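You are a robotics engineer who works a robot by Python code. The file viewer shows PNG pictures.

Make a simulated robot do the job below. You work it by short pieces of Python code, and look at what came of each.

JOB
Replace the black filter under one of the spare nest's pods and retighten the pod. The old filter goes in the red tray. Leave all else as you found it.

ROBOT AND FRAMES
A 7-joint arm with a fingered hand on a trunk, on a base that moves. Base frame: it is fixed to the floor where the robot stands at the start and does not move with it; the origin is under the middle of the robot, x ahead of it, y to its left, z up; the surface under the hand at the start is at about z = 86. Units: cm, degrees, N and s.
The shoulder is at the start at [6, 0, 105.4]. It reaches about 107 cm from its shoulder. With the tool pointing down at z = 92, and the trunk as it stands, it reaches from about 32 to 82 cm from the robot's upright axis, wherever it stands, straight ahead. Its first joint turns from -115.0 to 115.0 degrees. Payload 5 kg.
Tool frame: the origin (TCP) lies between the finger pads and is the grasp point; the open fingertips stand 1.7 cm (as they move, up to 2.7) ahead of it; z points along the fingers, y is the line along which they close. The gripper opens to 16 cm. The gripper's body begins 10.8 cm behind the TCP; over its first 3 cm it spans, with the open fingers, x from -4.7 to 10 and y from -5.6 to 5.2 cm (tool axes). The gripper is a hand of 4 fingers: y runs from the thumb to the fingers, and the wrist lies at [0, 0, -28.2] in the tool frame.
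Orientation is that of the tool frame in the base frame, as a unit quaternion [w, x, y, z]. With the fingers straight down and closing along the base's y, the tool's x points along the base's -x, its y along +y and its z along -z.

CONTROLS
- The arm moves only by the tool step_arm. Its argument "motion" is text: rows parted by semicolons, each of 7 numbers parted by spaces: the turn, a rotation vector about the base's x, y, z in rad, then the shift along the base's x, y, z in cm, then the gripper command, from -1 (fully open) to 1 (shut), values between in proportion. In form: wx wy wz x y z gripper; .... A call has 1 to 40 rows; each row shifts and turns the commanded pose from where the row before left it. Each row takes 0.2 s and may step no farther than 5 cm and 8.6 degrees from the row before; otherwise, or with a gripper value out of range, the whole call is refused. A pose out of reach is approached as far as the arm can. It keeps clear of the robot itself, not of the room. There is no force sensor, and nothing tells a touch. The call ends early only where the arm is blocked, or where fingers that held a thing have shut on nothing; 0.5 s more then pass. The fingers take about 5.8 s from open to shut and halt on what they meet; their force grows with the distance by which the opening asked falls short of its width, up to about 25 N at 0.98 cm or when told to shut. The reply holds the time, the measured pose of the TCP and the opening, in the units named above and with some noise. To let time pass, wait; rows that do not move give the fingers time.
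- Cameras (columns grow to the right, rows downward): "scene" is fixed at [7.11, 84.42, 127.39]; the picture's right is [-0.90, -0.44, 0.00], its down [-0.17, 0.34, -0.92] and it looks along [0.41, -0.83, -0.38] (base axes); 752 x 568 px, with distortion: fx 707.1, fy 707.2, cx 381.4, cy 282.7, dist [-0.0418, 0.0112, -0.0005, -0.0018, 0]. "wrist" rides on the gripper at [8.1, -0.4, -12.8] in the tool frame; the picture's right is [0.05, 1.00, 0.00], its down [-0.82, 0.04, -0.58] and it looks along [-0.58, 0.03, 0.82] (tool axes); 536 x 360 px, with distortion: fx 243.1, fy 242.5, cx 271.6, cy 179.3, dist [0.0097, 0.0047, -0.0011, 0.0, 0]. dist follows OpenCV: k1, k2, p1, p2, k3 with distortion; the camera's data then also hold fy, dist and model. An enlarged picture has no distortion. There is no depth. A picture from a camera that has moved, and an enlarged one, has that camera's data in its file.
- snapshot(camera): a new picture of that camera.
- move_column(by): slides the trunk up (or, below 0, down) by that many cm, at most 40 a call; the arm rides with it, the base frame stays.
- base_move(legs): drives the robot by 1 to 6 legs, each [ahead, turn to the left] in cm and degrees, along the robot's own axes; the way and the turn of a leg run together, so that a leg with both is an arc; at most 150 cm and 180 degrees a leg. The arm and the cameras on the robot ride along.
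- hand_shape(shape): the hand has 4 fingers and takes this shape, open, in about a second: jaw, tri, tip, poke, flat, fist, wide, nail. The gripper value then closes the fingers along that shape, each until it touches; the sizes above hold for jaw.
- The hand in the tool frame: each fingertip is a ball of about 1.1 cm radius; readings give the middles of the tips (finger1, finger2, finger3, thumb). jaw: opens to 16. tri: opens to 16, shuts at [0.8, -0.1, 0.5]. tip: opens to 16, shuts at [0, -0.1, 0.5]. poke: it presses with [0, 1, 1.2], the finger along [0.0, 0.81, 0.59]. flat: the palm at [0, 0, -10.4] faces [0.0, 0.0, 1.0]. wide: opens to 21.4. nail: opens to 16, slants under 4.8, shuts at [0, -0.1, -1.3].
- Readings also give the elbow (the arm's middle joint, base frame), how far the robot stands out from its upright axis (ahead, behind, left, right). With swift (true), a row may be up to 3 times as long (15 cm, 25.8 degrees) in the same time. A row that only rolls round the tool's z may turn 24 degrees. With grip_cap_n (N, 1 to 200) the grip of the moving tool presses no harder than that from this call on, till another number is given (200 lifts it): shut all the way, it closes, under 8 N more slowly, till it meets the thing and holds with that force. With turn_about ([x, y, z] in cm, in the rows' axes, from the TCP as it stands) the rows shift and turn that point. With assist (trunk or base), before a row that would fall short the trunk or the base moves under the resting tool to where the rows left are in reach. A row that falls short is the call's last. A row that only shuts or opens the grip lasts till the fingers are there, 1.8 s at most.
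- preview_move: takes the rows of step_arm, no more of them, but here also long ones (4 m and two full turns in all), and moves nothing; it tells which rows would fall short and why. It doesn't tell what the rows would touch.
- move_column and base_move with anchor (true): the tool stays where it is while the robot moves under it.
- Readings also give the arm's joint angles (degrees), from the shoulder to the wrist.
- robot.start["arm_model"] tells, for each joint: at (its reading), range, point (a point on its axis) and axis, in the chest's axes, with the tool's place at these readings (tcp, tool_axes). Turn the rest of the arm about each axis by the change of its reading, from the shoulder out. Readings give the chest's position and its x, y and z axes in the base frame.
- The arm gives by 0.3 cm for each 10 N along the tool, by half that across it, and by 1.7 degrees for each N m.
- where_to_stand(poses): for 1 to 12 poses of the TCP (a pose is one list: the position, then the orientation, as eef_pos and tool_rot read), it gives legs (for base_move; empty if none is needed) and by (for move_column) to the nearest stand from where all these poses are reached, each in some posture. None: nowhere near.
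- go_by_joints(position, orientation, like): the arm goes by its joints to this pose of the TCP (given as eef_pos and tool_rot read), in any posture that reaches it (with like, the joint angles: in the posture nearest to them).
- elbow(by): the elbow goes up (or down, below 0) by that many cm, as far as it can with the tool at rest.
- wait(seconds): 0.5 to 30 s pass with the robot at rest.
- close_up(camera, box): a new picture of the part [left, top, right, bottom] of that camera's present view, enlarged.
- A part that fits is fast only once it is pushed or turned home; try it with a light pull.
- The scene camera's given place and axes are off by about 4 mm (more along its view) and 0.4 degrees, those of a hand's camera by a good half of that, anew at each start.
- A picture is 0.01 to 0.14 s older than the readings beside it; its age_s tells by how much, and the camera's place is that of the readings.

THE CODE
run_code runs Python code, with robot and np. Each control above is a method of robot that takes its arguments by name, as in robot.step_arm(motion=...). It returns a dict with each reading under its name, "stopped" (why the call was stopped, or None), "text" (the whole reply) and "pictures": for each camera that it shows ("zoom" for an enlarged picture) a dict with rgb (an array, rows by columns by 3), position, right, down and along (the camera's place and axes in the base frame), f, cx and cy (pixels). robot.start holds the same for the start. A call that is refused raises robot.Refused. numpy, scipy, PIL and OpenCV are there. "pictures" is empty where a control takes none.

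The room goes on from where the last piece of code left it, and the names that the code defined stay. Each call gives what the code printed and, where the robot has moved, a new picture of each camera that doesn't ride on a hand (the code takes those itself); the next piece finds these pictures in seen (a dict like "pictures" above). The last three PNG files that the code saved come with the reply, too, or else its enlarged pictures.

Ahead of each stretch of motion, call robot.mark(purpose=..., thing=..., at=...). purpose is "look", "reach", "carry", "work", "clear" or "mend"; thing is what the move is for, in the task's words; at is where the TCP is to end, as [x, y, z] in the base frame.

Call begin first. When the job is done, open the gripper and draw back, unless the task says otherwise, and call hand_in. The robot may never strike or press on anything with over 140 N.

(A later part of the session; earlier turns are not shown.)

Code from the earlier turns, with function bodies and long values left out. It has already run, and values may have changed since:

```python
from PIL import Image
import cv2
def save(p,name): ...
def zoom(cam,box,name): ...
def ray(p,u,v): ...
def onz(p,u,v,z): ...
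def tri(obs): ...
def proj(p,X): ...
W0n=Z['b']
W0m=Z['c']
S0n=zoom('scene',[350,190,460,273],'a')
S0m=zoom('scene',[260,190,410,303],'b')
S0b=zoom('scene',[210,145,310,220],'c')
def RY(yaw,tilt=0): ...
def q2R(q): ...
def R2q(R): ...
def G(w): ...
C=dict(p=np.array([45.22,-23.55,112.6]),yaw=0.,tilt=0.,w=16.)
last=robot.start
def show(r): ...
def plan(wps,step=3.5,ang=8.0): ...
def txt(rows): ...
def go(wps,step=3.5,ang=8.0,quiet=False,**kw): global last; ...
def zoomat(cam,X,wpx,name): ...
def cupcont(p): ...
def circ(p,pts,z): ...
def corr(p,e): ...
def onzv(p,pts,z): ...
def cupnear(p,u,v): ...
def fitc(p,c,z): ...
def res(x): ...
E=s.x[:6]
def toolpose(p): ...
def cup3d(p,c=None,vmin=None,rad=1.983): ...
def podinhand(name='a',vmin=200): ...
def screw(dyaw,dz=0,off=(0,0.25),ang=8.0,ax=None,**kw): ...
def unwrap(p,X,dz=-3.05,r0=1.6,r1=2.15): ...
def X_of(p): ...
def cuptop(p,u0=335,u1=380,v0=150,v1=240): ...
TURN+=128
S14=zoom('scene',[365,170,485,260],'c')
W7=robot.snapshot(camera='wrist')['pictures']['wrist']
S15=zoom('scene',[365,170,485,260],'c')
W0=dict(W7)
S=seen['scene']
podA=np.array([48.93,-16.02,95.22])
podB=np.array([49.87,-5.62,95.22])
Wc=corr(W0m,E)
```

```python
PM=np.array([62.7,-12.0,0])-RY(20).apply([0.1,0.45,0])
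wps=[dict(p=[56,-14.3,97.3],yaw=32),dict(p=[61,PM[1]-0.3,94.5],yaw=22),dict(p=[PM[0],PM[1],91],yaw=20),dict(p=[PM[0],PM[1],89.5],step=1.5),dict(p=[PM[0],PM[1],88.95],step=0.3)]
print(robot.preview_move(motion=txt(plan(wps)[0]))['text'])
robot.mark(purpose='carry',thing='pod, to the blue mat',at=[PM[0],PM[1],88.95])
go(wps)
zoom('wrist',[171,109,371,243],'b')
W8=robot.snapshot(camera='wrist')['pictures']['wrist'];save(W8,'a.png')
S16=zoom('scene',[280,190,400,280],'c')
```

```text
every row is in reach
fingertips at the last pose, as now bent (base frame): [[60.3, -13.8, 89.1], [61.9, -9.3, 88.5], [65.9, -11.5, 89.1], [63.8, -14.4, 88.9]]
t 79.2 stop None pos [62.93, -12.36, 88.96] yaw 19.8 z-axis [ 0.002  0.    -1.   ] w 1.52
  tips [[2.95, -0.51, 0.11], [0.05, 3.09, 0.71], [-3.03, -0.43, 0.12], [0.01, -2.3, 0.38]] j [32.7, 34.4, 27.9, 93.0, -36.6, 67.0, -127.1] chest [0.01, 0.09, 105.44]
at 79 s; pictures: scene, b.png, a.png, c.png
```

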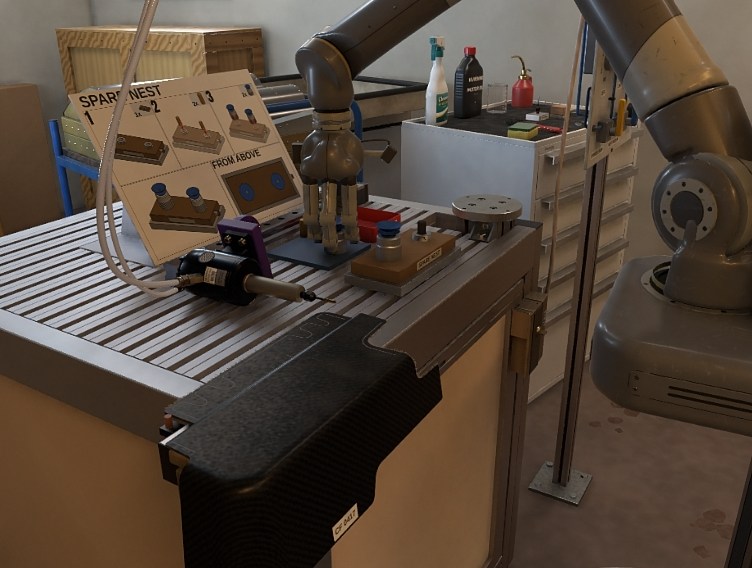

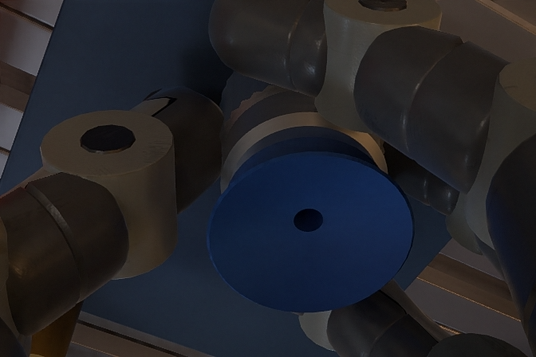

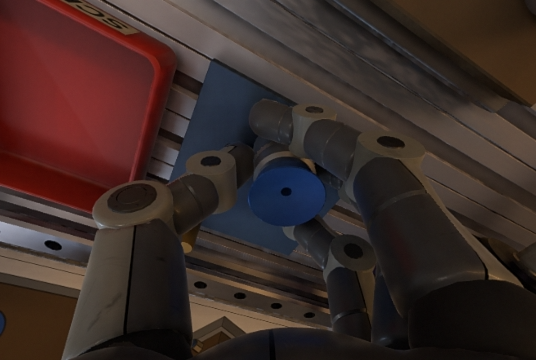

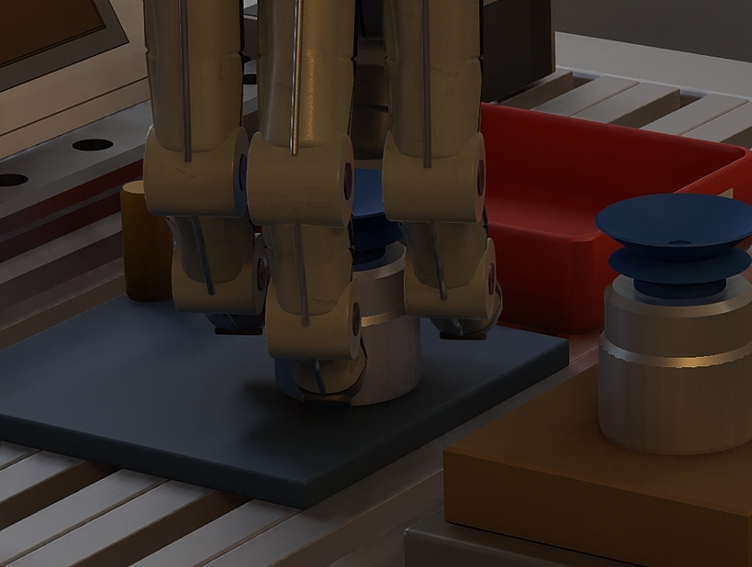

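```python
robot.mark(purpose='clear',thing='pod on the blue mat',at=[PM[0],PM[1],96])
go([dict(w=6.2,n=1)])
Pm=zoom('wrist',[171,109,371,243],'a');Lm=last
```

```text
t 80.9 stop None pos [62.95, -12.32, 89.15] yaw 19.8 z-axis [ 0.002  0.    -1.   ] w 6.27
  tips [[2.92, 4.08, 0.56], [-0.07, 4.3, 0.64], [-3.01, 4.12, 0.61], [0.04, -4.32, 0.38]] j [32.7, 34.3, 28.0, 93.0, -36.6, 67.0, -127.2] chest [0.0, 0.09, 105.44]
at 81 s; pictures: scene, a.png
```

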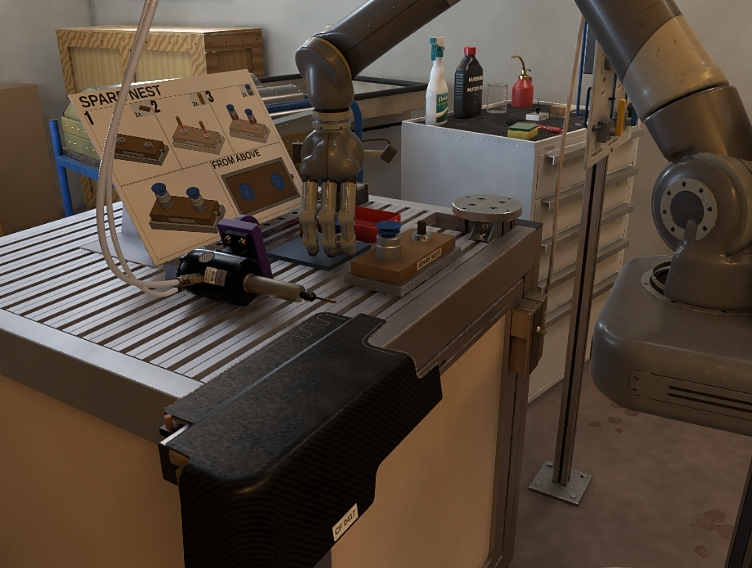

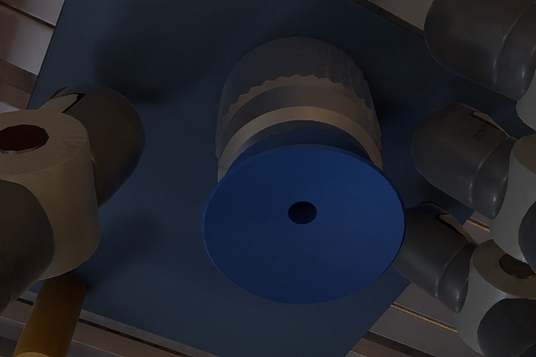

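```python
robot.mark(purpose='reach',thing='black filter',at=[48.97,-16.1,92.7])
go([dict(p=[PM[0],PM[1],94.5],step=2.8),dict(p=[60,-13.2,97.5]),dict(p=[55,-14.5,99.3]),dict(p=[49.5,-16,99.3])])
W9=zoomat('wrist',[48.93,-16.02,91.5],100,'a')
last=robot.hand_shape(shape='tip');show(last);C['w']=16
S17=zoom('scene',[280,190,460,326],'c')
```

```text
t 83.0 stop None pos [49.69, -15.95, 99.22] yaw 20.0 z-axis [ 0.006  0.001 -1.   ] w 6.24
  tips [[2.92, 4.08, 0.56], [-0.02, 4.08, 0.6], [-3.01, 4.12, 0.61], [0.04, -4.32, 0.38]] j [46.5, 10.2, 29.1, 109.9, -25.4, 71.7, -145.0] chest [0.03, 0.08, 105.44]
t 83.9 stop None pos [49.68, -15.91, 99.23] yaw 19.9 z-axis [ 0.002  0.    -1.   ] w 15.99
  tips [[3.0, 11.7, -0.77], [0.05, 8.84, 0.68], [-3.03, 11.84, -0.91], [-0.01, -9.14, 0.55]] j [46.4, 10.4, 29.1, 109.7, -25.6, 72.0, -144.9] chest [-0.01, 0.09, 105.44]
at 84 s; pictures: scene, a.png, c.png
```

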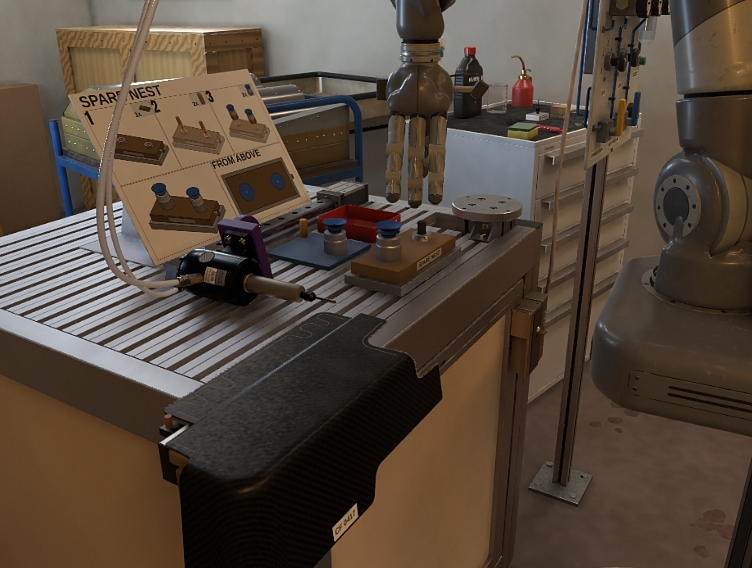

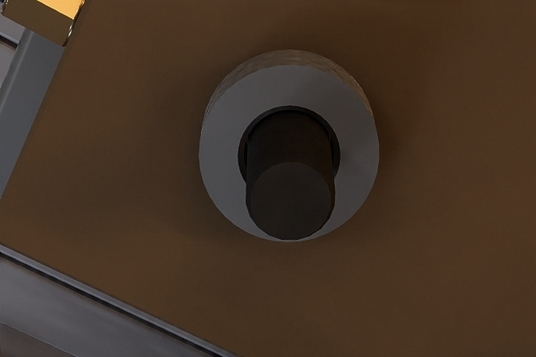

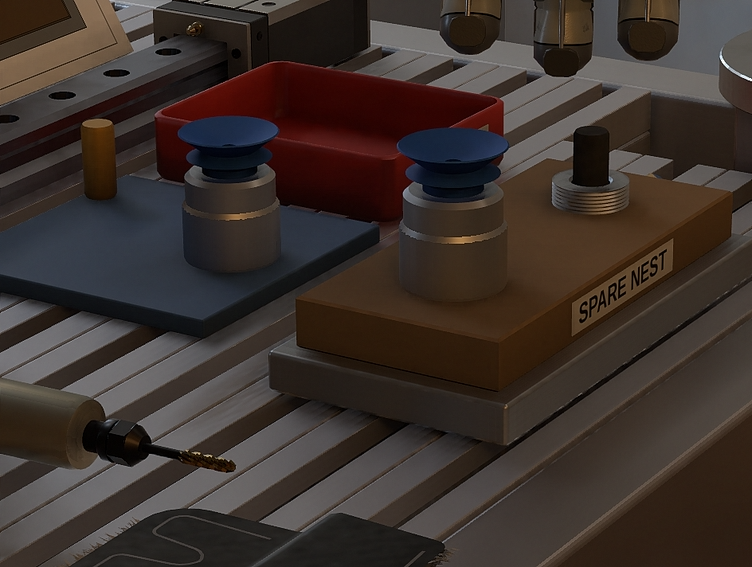

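```python
robot.mark(purpose='reach',thing='black filter',at=[48.93,-16.05,92.7])
go([dict(p=[48.93,-16.05,98],yaw=-120,w=3.6,ang=8.5),dict(p=[48.93,-16.05,95.2],yaw=-150,ang=8.5)])
W10=zoom('wrist',[211,100,331,180],'a');L10=last
S18=zoom('scene',[365,170,485,260],'c')
```

```text
t 88.5 stop None pos [49.19, -15.96, 95.47] yaw -150.5 z-axis [ 0.001  0.002 -1.   ] w 3.54
  tips [[3.07, 12.58, -1.5], [0.01, 2.92, 0.62], [-2.96, 12.47, -1.52], [-0.08, -3.09, 0.37]] j [32.6, 11.4, 13.5, 113.5, -20.8, 65.0, 25.1] chest [0.0, 0.08, 105.42]
at 89 s; pictures: scene, a.png, c.png
```

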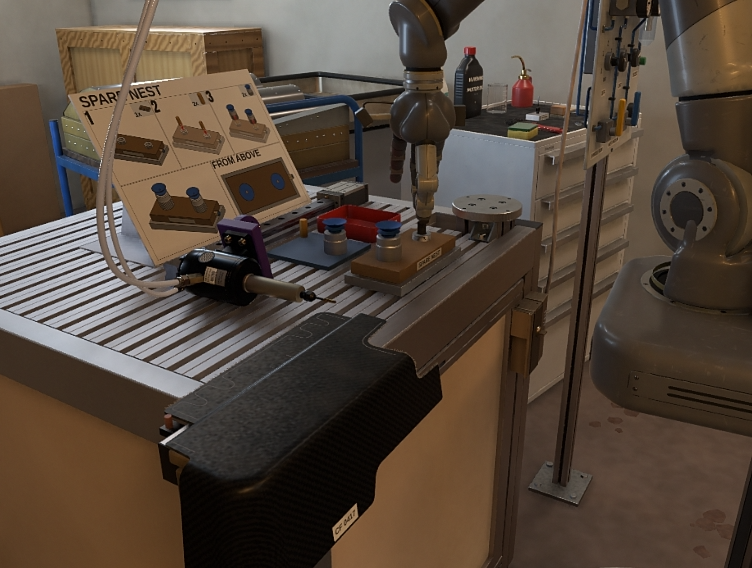

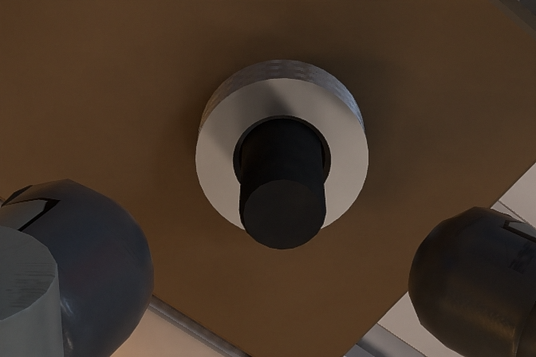

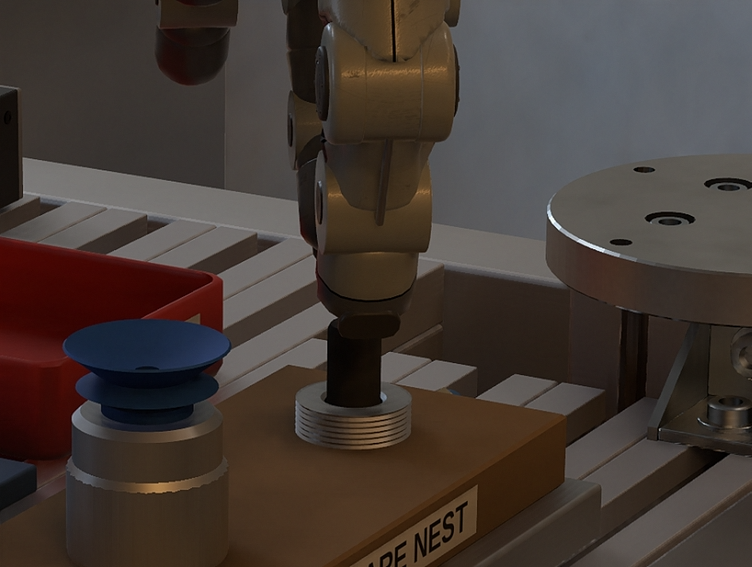

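```python
def intool(p,X):
    t,R=toolpose(p);return R.inv().apply(X-t)
def edgepts(p,c,rx,ry,angs,win=7,sign=-1,ch=None):
    g=cv2.GaussianBlur(p['rgb'].astype(np.float32),(0,0),0.8)
    g=g.mean(2) if ch is None else g@np.array(ch,np.float32)
    out=[]
    for a in np.radians(angs):
        s=np.arange(-win,win,0.1);u=(c[0]+(rx+s)*np.cos(a)).astype(np.float32);v=(c[1]+(ry+s)*np.sin(a)).astype(np.float32)
        pr=cv2.remap(g,u[None],v[None],cv2.INTER_CUBIC)[0];k=np.argmax(sign*np.convolve(np.gradient(pr),np.ones(9),'same'))
        out.append((u[k],v[k]))
    return np.array(out)
an=list(range(-180,45,6))+list(range(140,180,6))
b10=edgepts(W10,(282,157),86,79,an,ch=[0,0,1]);b9=edgepts(W9,(289,153),90,87,an,ch=[0,0,1])
h10=edgepts(W10,(282,159),49,44,range(-190,10,6),sign=1,win=5);h9=edgepts(W9,(289,155),51,49,range(-190,10,6),sign=1,win=5)
for z in (90.6,90.8,91.0):
    f=fitc(corr(W10,E),b10,z);print(z,f.round(3),fitc(corr(W9,E),b9,z).round(3),fitc(corr(W10,E),h10,z).round(3),intool(W10,np.r_[f[:2],z]).round(2))
print(tri([(corr(W10,E),284,214),(corr(W9,E),290,200)]),intool(W10,onz(corr(W10,E),284,214,92.8)),toolpose(W10)[0])
```

```text
90.6 [ 48.703 -16.061   1.541] [ 48.768 -15.99    1.532] [ 48.704 -16.053   0.871] [-0.2   0.03  4.89]
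90.8 [ 48.781 -16.008   1.524] [ 48.704 -16.021   1.518] [ 48.782 -16.      0.861] [-0.11  0.02  4.69]
91.0 [ 48.859 -15.955   1.507] [ 48.64  -16.053   1.504] [ 48.86  -15.947   0.851] [-0.01  0.01  4.49]
(array([ 48.74, -16.03,  92.68]), [0.02, 0.02]) [-0.0885048   0.02991168  2.69392859] [ 48.86659584 -15.9441224   95.49401693]
at 89 s; pictures: none, as the robot has not moved
```

```python
SOCK=np.array([48.93,-16.05,92.62])+RY(-150).apply([-0.05,0.02,0])
go([dict(p=SOCK,step=1.3)])
W11=zoom('wrist',[211,120,331,200],'a');L11=last
go([dict(w=0,n=1)],grip_cap_n=8)
W12=zoom('wrist',[211,120,331,200],'b')
S19=zoom('scene',[365,170,485,260],'c')
```

```text
t 89.4 stop None pos [49.02, -16.02, 92.9] yaw -150.0 z-axis [ 0.002  0.001 -1.   ] w 3.54
  tips [[3.07, 12.58, -1.5], [0.01, 2.92, 0.62], [-2.96, 12.47, -1.52], [-0.08, -3.09, 0.37]] j [32.2, 13.3, 13.2, 115.2, -20.1, 60.7, 26.7] chest [-0.01, 0.1, 105.42]
t 91.1 stop None pos [49.02, -16.03, 92.9] yaw -150.0 z-axis [ 0.002  0.001 -1.   ] w 1.15
  tips [[3.07, 11.37, -0.63], [-0.04, 1.67, 0.62], [-2.95, 11.45, -0.65], [0.06, -1.58, 0.31]] j [32.2, 13.3, 13.2, 115.2, -20.0, 60.7, 26.7] chest [0.0, 0.09, 105.42]
at 91 s; pictures: scene, a.png, b.png, c.png
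```

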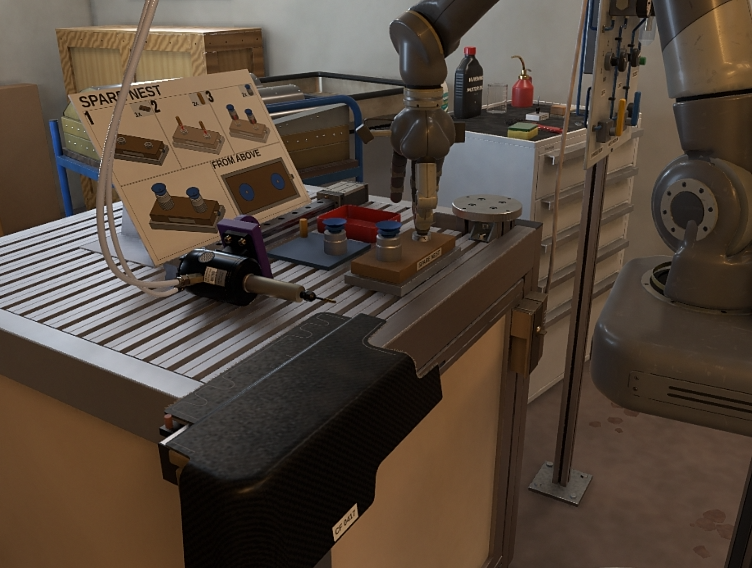

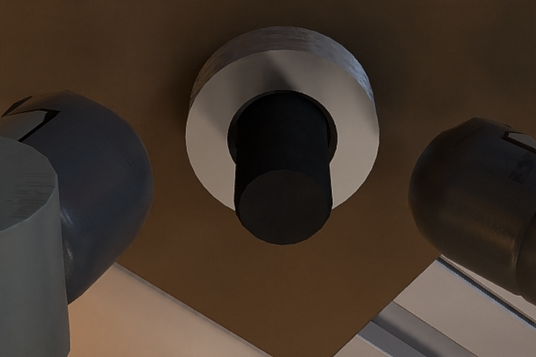

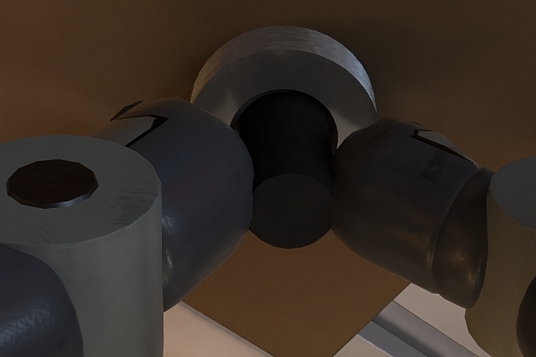

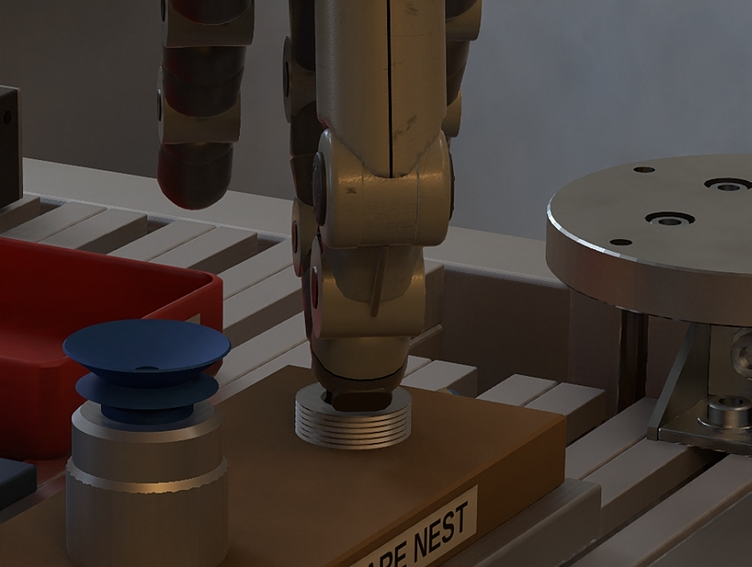

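```python
robot.mark(purpose='carry',thing='old black filter, to the red tray',at=[64,-24.6,89.9])
go([dict(p=SOCK+[0,0,1.6],step=0.6),dict(p=SOCK+[0,0,3.5],step=1.0)])
W13=zoom('wrist',[211,120,331,200],'b')
S20=zoom('scene',[365,170,485,260],'c')
Wc=corr(W0,E)
for uv in [(173,207),(226,212),(226,238),(173,232)]: print(onz(Wc,*uv,91).round(1))
```

```text
t 92.6 stop None pos [49.15, -15.8, 96.21] yaw -150.0 z-axis [ 0.002  0.001 -1.   ] w 1.15
  tips [[3.02, 9.58, 0.33], [-0.04, 1.67, 0.62], [-3.08, 9.58, 0.42], [0.06, -1.58, 0.31]] j [32.1, 10.7, 13.1, 112.9, -20.9, 66.4, 24.2] chest [0.0, 0.09, 105.41]
[ 68.9 -41.2  91. ]
[ 69.7 -31.3  91. ]
[ 77.2 -31.7  91. ]
[ 75.8 -42.5  91. ]
at 93 s; pictures: scene, b.png, c.png
```

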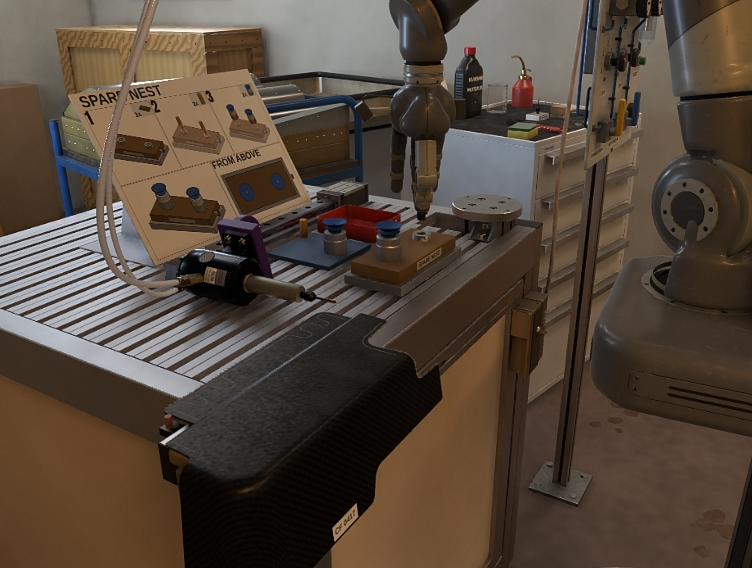

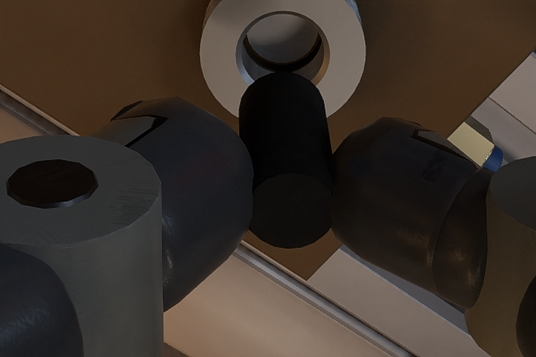

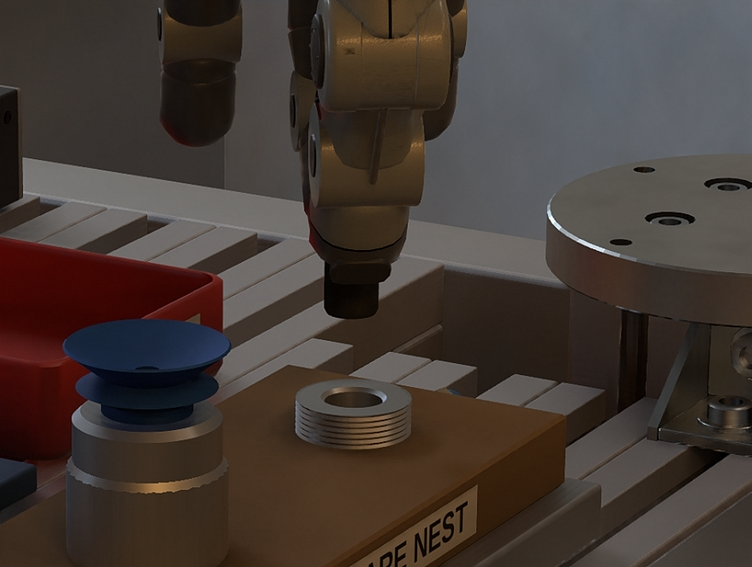

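```python
print(tri([(S0m,399,27),(corr(W0m,E),24,293)]))
robot.mark(purpose='carry',thing='old black filter, to the red tray',at=[64,-24.6,89.9])
go([dict(p=[56,-21.5,96],yaw=-165),dict(p=[62,-24.2,95],yaw=-178),dict(p=[64,-24.6,92.5],yaw=-182)])
W14=robot.snapshot(camera='wrist')['pictures']['wrist'];save(W14,'a.png')
S21=zoom('scene',[280,150,420,256],'c')
```

```text
(array([ 72.94, -31.45,  90.54]), [0.04, 0.04])
t 94.2 stop None pos [64.18, -24.4, 92.72] yaw 177.6 z-axis [ 0.     0.002 -1.   ] w 1.14
  tips [[3.02, 9.58, 0.33], [-0.04, 1.67, 0.62], [-3.08, 9.58, 0.42], [0.06, -1.58, 0.31]] j [25.9, 36.1, 4.7, 79.7, -24.3, 76.0, 50.3] chest [0.02, 0.03, 105.32]
at 94 s; pictures: scene, a.png, c.png
```

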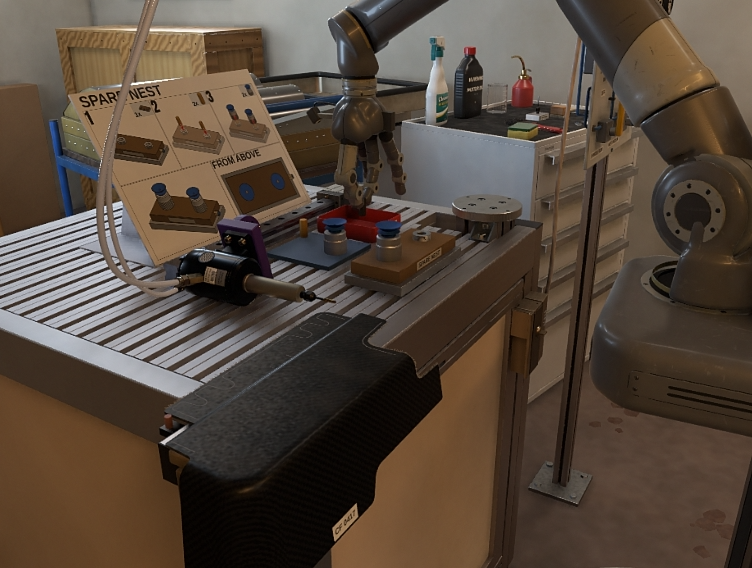

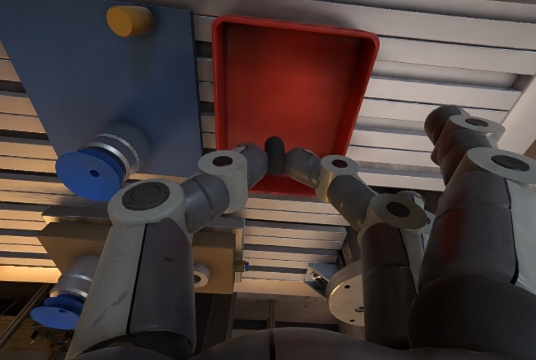

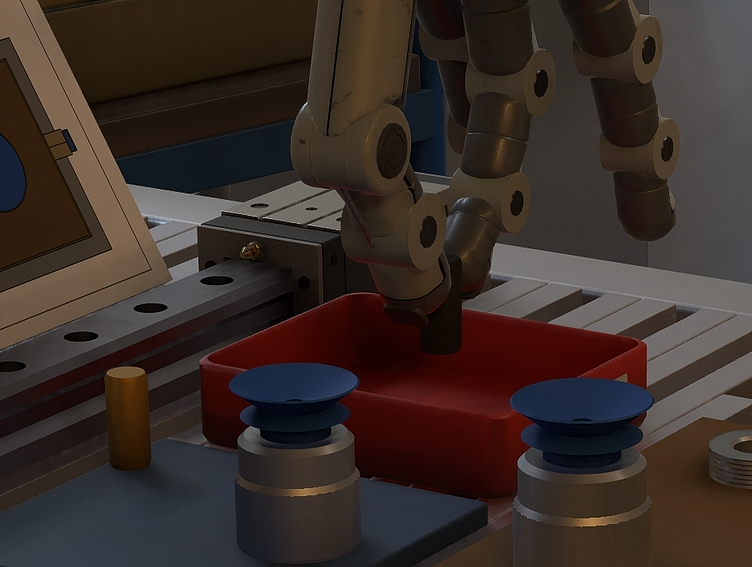

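```python
W14f=zoom('wrist',[90,0,180,60],'a')
go([dict(p=[64,-24.6,90.2],step=1.2),dict(p=[64,-24.6,89.55],step=0.35)])
robot.mark(purpose='clear',thing='old black filter in the red tray',at=[64,-24.6,93.5])
go([dict(w=3.6)])
zoom('wrist',[171,109,371,243],'b')
print(onz(corr(W14,E),121,20,90.2))
```

```text
t 95.4 stop None pos [64.15, -24.46, 89.68] yaw 177.7 z-axis [ 0.002 -0.    -1.   ] w 1.14
  tips [[3.02, 9.58, 0.33], [-0.04, 1.67, 0.62], [-3.08, 9.58, 0.42], [0.06, -1.58, 0.31]] j [27.0, 37.7, 6.2, 81.7, -24.0, 71.4, 52.5] chest [0.0, -0.06, 105.45]
t 96.8 stop None pos [64.06, -24.47, 89.75] yaw 177.6 z-axis [ 0.004 -0.    -1.   ] w 3.63
  tips [[2.99, 12.42, -1.41], [-0.04, 2.8, 0.51], [-3.05, 12.36, -1.39], [-0.03, -2.99, 0.38]] j [27.0, 37.7, 6.2, 81.7, -24.0, 71.4, 52.5] chest [-0.02, -0.06, 105.45]
[ 71.57887598 -16.13398052  90.2       ]
at 97 s; pictures: scene, a.png, b.png
```

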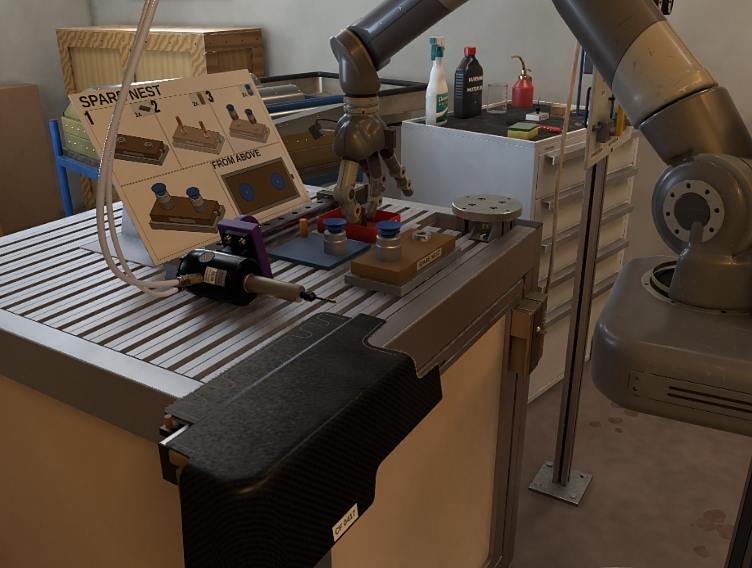

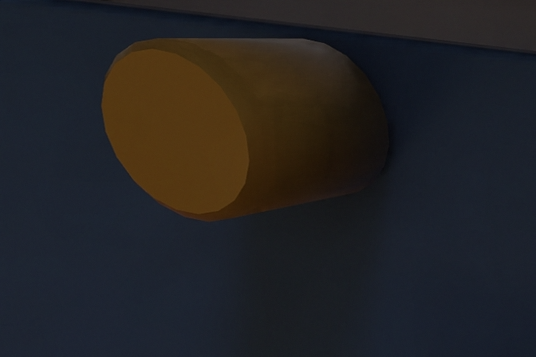

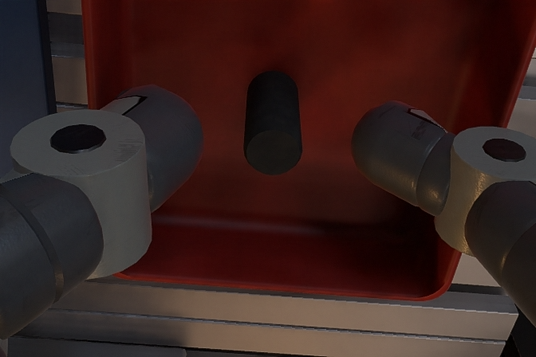

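```python
NF=np.array([71.5,-16.05,92.65])
robot.mark(purpose='reach',thing='new filter',at=[71.5,-16.05,89.9])
go([dict(p=[64,-24.6,92.3],step=1.5),dict(p=[67.5,-21.5,93.5],yaw=-185),dict(p=[70.8,-17.2,93.4],yaw=-188,w=3.1),dict(p=NF)])
W15=zoom('wrist',[211,100,331,180],'a')
W15f=robot.snapshot(camera='wrist')['pictures']['wrist'];save(W15f,'b.png')
S22=zoom('scene',[250,160,370,250],'c')
```

```text
t 98.8 stop None pos [71.79, -15.87, 92.87] yaw 172.1 z-axis [-0.002 -0.004 -1.   ] w 3.01
  tips [[3.02, 12.48, -1.53], [0.01, 2.6, 0.61], [-3.0, 12.43, -1.51], [0.06, -2.83, 0.39]] j [15.9, 43.4, 4.3, 66.8, -27.2, 83.0, 62.4] chest [-0.03, -0.05, 105.45]
at 99 s; pictures: scene, a.png, b.png, c.png
```

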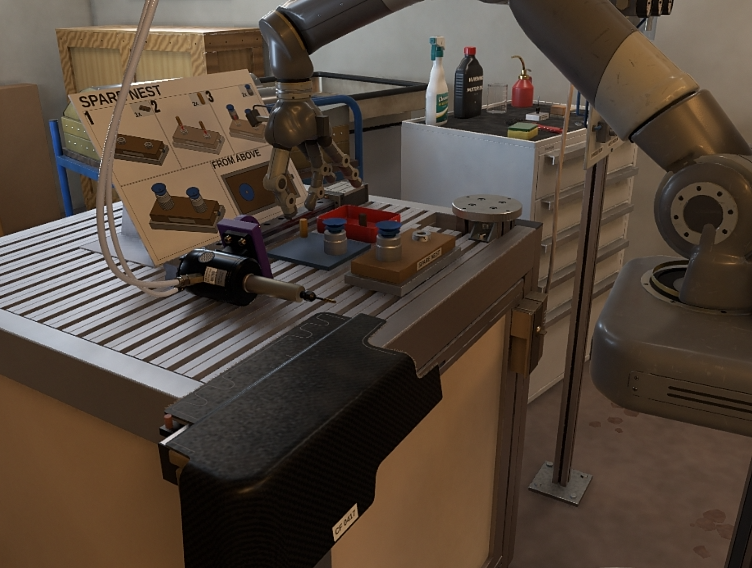

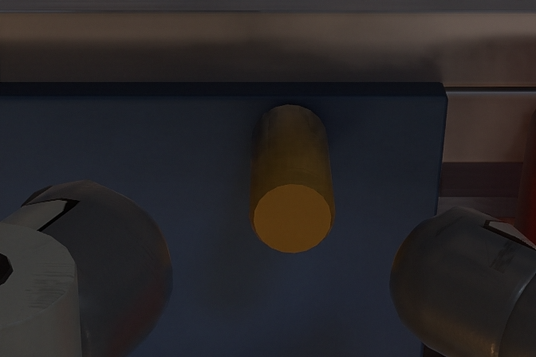

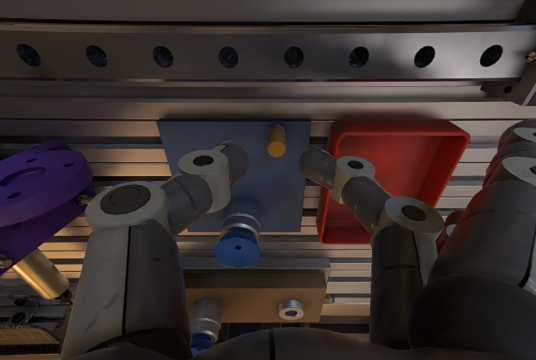

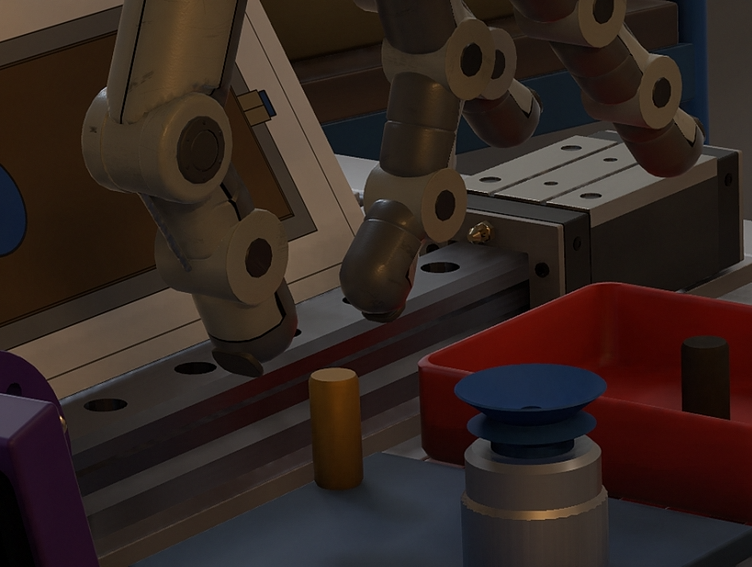

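```python
q=corr(W15,E);t,R=toolpose(W15);print(t)
for z in (90.0,90.2,90.4):
    X=onz(q,292.5,218,z);B=X+R.apply([0.7,0,3.14]);print(z,X.round(2),intool(W15,X).round(2),proj(q,B).round(1),np.diff(proj(q,[X+R.apply([0,-.7,0.06]),X+R.apply([0,.7,0.06])])[:,0]))
# scene camera correction
def scorr(p):
    q=dict(p);q['position']=np.array(p['position'])+0.205*np.array(p['right'])+0.115*np.array(p['down']);return q
print(tri([(q,292.5,218),(scorr(S22),333,375)]))
print('finger2 tip in scene',proj(scorr(S22),t+R.apply([0,2.6,0.61])),'thumb',proj(scorr(S22),t+R.apply([0,-2.83,0.39])))
qf=corr(W15f,E)
print('rail edge',[intool(W15f,onz(qf,u,79,88.7)).round(1) for u in (400,450)],'tray rim',[intool(W15f,onz(qf,u,120,89.3)).round(1) for u in (400,445)],intool(W15f,onz(qf,330,150,89.3)).round(1))
```

```text
[ 71.69756018 -15.81359882  92.80052158]
90.0 [ 71.46 -15.97  90.  ] [-0.21  0.18  2.8 ] [[291.5 101.6]] [85.77815083]
90.2 [ 71.57 -15.97  90.2 ] [-0.1   0.17  2.6 ] [[291.5 100.2]] [86.88606086]
90.4 [ 71.68 -15.97  90.4 ] [0.   0.15 2.4 ] [[291.5  98.9]] [88.02296494]
(array([ 71.46, -16.  ,  90.08]), [0.05, 0.05])
finger2 tip in scene [[376.62223497 281.26880833]] thumb [[249.56345338 320.4209598 ]]
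rail edge [array([4.7, 8.1, 4.1]), array([ 4.8, 11.3,  4.1])] tray rim [array([2.1, 8.7, 3.5]), array([ 2.2, 11.9,  3.5])] [-0.5  4.3  3.5]
at 99 s; pictures: none, as the robot has not moved
```

```python
NG=NF+RY(-188).apply([-0.18,0.17,2.82])
robot.mark(purpose='reach',thing='new filter',at=list(NG))
go([dict(p=NG+[0,0,1.4],yaw=-182.6),dict(p=NG,step=0.75)])
W16=zoom('wrist',[211,120,331,200],'a')
S23=zoom('scene',[250,170,370,260],'c')
```

```text
t 99.7 stop None pos [71.6, -16.01, 90.05] yaw 176.8 z-axis [-0.002 -0.004 -1.   ] w 2.97
  tips [[3.02, 12.48, -1.53], [0.01, 2.6, 0.61], [-3.0, 12.43, -1.51], [0.06, -2.83, 0.39]] j [16.7, 44.5, 5.2, 69.3, -26.4, 78.5, 59.6] chest [-0.02, -0.04, 105.45]
at 100 s; pictures: scene, a.png, c.png
```

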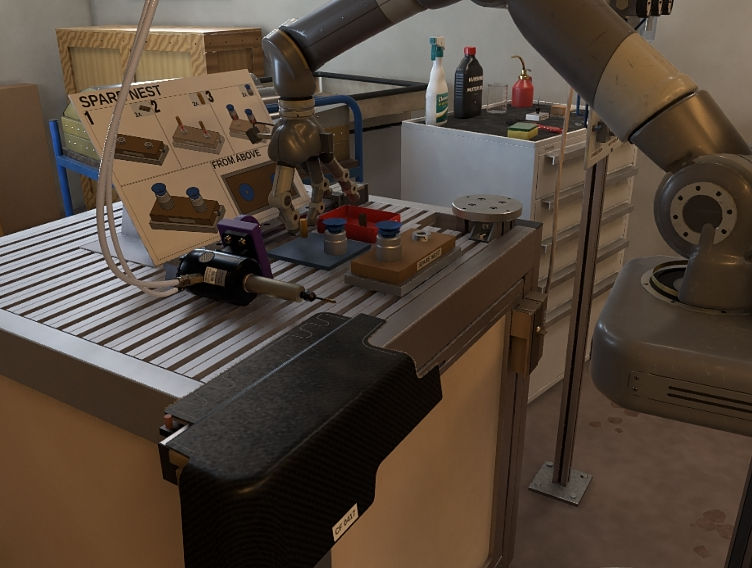

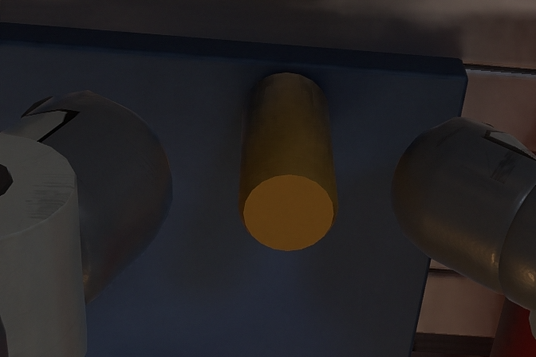

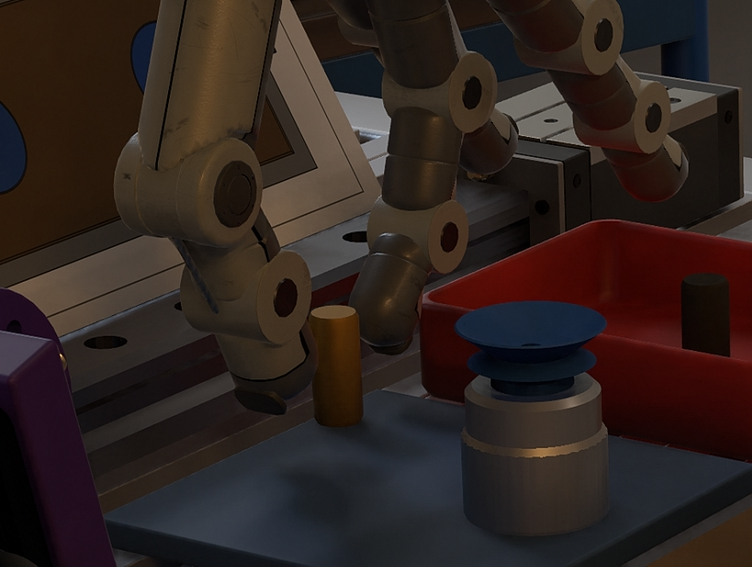

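```python
go([dict(w=0,n=2)],grip_cap_n=7)
W17=zoom('wrist',[211,120,331,200],'a')
if 0.8<last['grip_width']<1.5:
    robot.mark(purpose='carry',thing='new filter, to the empty socket',at=list(SOCK))
    go([dict(p=NG+[0,0,1.6],step=0.8),dict(p=NG+[0,0,5],step=1.8)])
W18=zoom('wrist',[211,120,331,200],'b')
S24=zoom('scene',[250,160,370,250],'c')
```

```text
t 101.4 stop None pos [71.6, -16.05, 90.02] yaw 176.8 z-axis [-0.    -0.004 -1.   ] w 0.95
  tips [[3.02, 11.19, -0.39], [0.03, 1.56, 0.63], [-2.99, 10.92, -0.39], [-0.05, -1.7, 0.35]] j [16.7, 44.5, 5.2, 69.3, -26.4, 78.5, 59.6] chest [-0.02, -0.05, 105.45]
t 102.7 stop None pos [71.52, -15.89, 95.06] yaw 177.4 z-axis [ 0.     0.002 -1.   ] w 0.95
  tips [[3.0, 9.62, 0.4], [0.03, 1.56, 0.63], [-2.96, 9.4, 0.38], [-0.05, -1.7, 0.35]] j [17.4, 42.0, 6.4, 66.1, -29.3, 85.6, 56.6] chest [0.0, -0.05, 105.44]
at 103 s; pictures: scene, a.png, b.png, c.png
```

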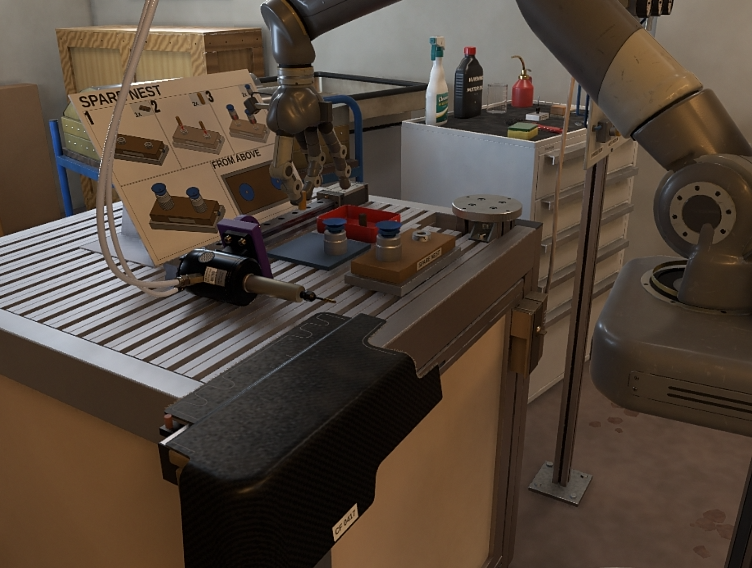

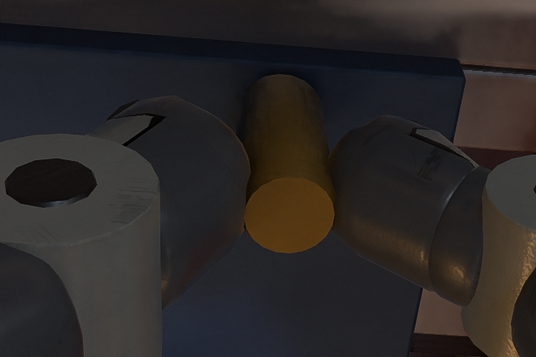

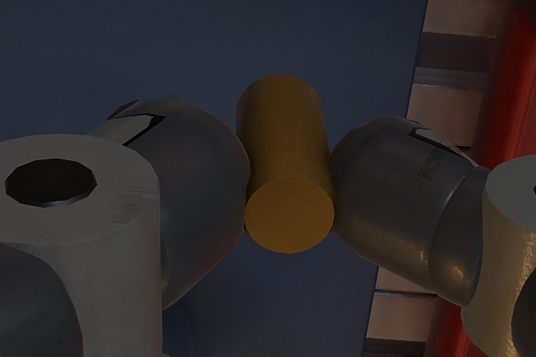

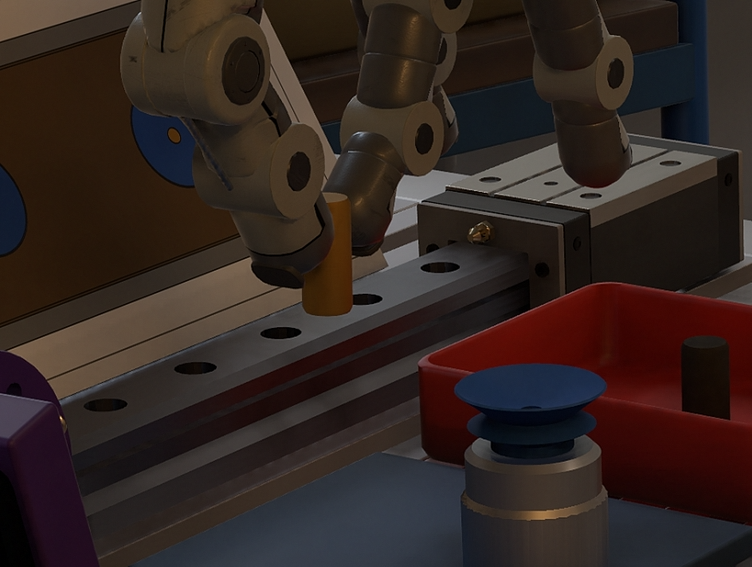

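```python
H=SOCK+RY(-150).apply([0,0.06,0])+[0,0,1.4]
go([dict(p=[68,-16.2,96.8],yaw=-177),dict(p=[52,-16.1,96.8],yaw=-153),dict(p=H+[0,0,1.3],yaw=-150),dict(p=H,step=0.7)])
W19=zoom('wrist',[211,110,331,190],'b')
S25=zoom('scene',[365,170,485,260],'c')
```

```text
t 105.0 stop None pos [49.12, -16.0, 94.07] yaw -150.2 z-axis [ 0.004  0.001 -1.   ] w 0.95
  tips [[3.0, 9.62, 0.4], [0.03, 1.56, 0.63], [-2.96, 9.4, 0.38], [-0.05, -1.7, 0.35]] j [29.8, 12.2, 10.3, 114.5, -19.5, 62.7, 25.0] chest [-0.02, -0.05, 105.44]
at 105 s; pictures: scene, b.png, c.png
```

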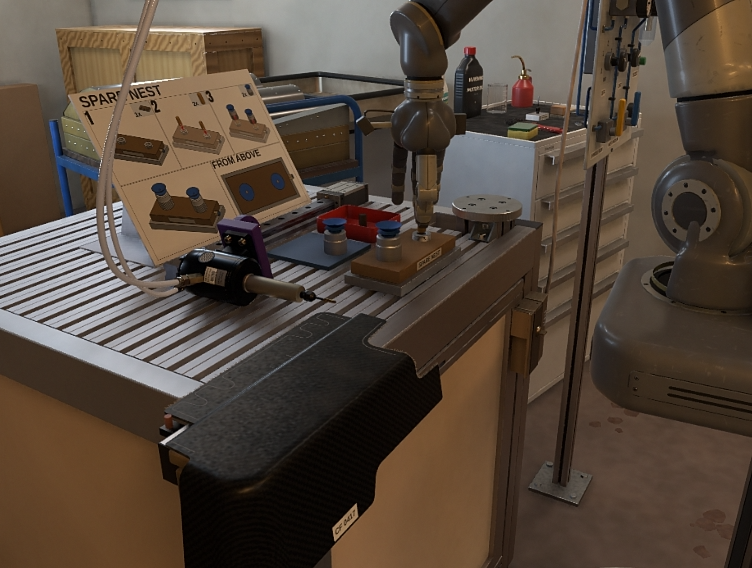

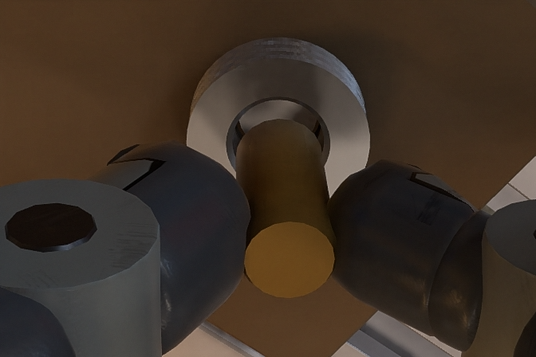

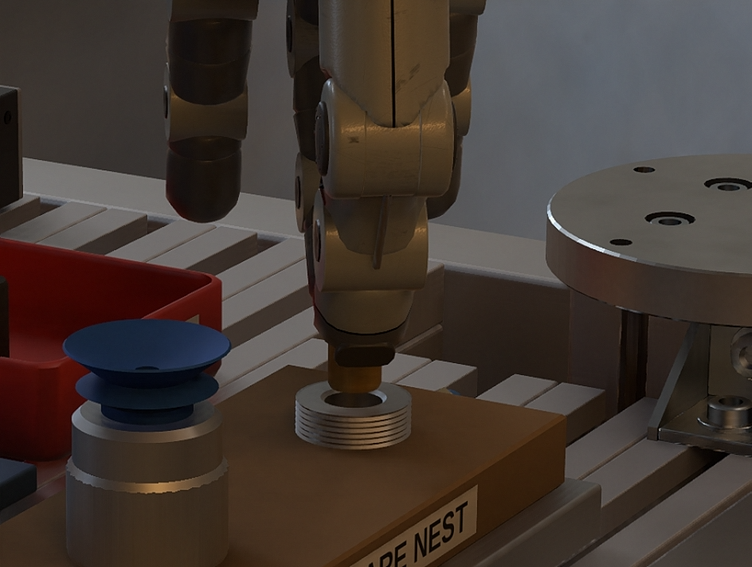

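```python
H2=H+RY(-150).apply([0.03,-0.06,1.62])
robot.mark(purpose='work',thing='seat the new filter in the socket',at=list(H2))
go([dict(p=H2,step=0.3)])
W20=zoom('wrist',[211,120,331,200],'b')
S26=zoom('scene',[365,170,485,260],'c')
```

```text
t 106.7 stop None pos [49.2, -15.97, 92.64] yaw -150.2 z-axis [ 0.004  0.001 -1.   ] w 0.95
  tips [[3.0, 9.62, 0.4], [0.03, 1.56, 0.63], [-2.96, 9.4, 0.38], [-0.05, -1.7, 0.35]] j [29.5, 13.4, 10.2, 115.3, -19.0, 60.1, 26.3] chest [-0.03, -0.05, 105.44]
at 107 s; pictures: scene, b.png, c.png
```

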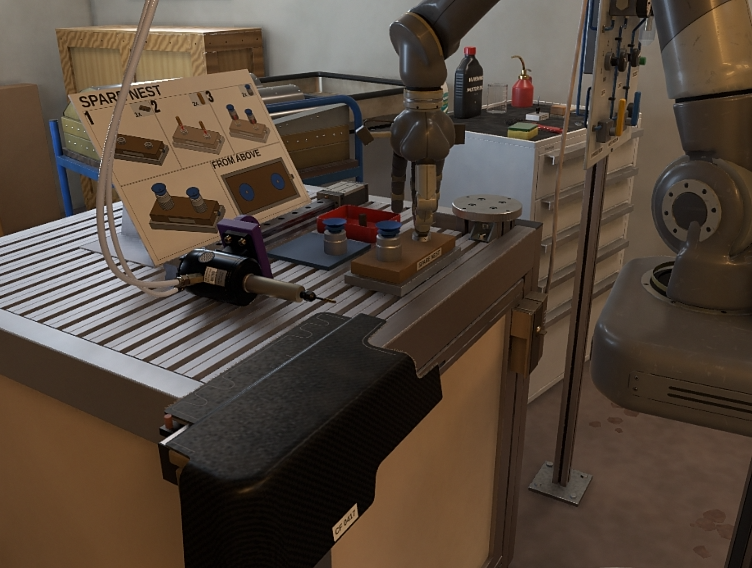

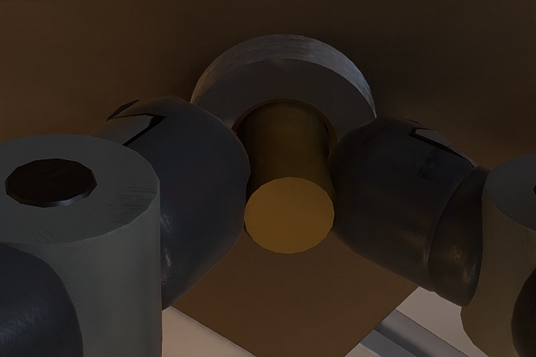

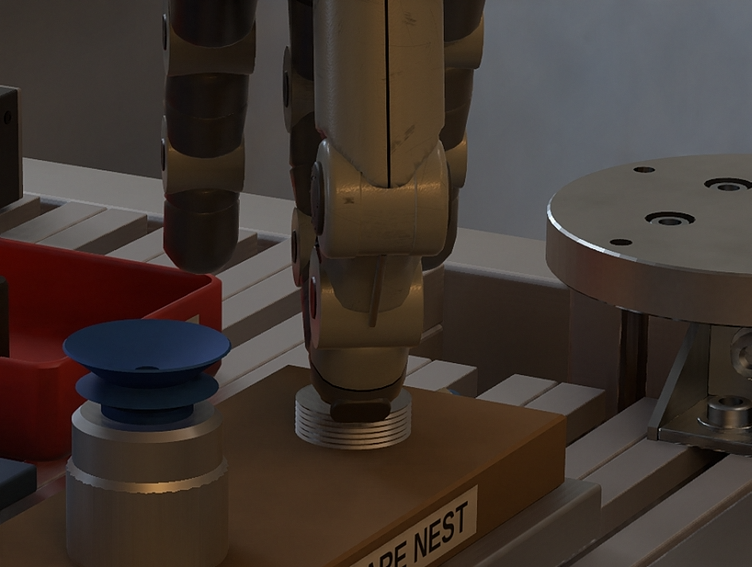

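```python
robot.mark(purpose='clear',thing='new filter in the socket',at=[H2[0],H2[1],97])
go([dict(w=3.8),dict(p=[H2[0],H2[1],97],step=2.3)])
W21=zoom('wrist',[211,90,331,170],'b')
S27=zoom('scene',[365,170,485,260],'c')
Image.fromarray(cv2.resize(np.hstack([S15['rgb'][290:470,270:440],S27['rgb'][290:470,270:440]]),None,fx=3,fy=3)).save('a.png')
```

```text
t 108.8 stop None pos [49.08, -16.06, 97.26] yaw -150.2 z-axis [ 0.006 -0.    -1.   ] w 3.68
  tips [[3.03, 12.2, -1.23], [0.05, 2.9, 0.58], [-3.02, 12.42, -1.47], [0.04, -3.22, 0.41]] j [29.5, 9.8, 10.0, 112.4, -20.5, 67.8, 23.0] chest [-0.01, -0.06, 105.44]
at 109 s; pictures: scene, b.png, c.png, a.png
```

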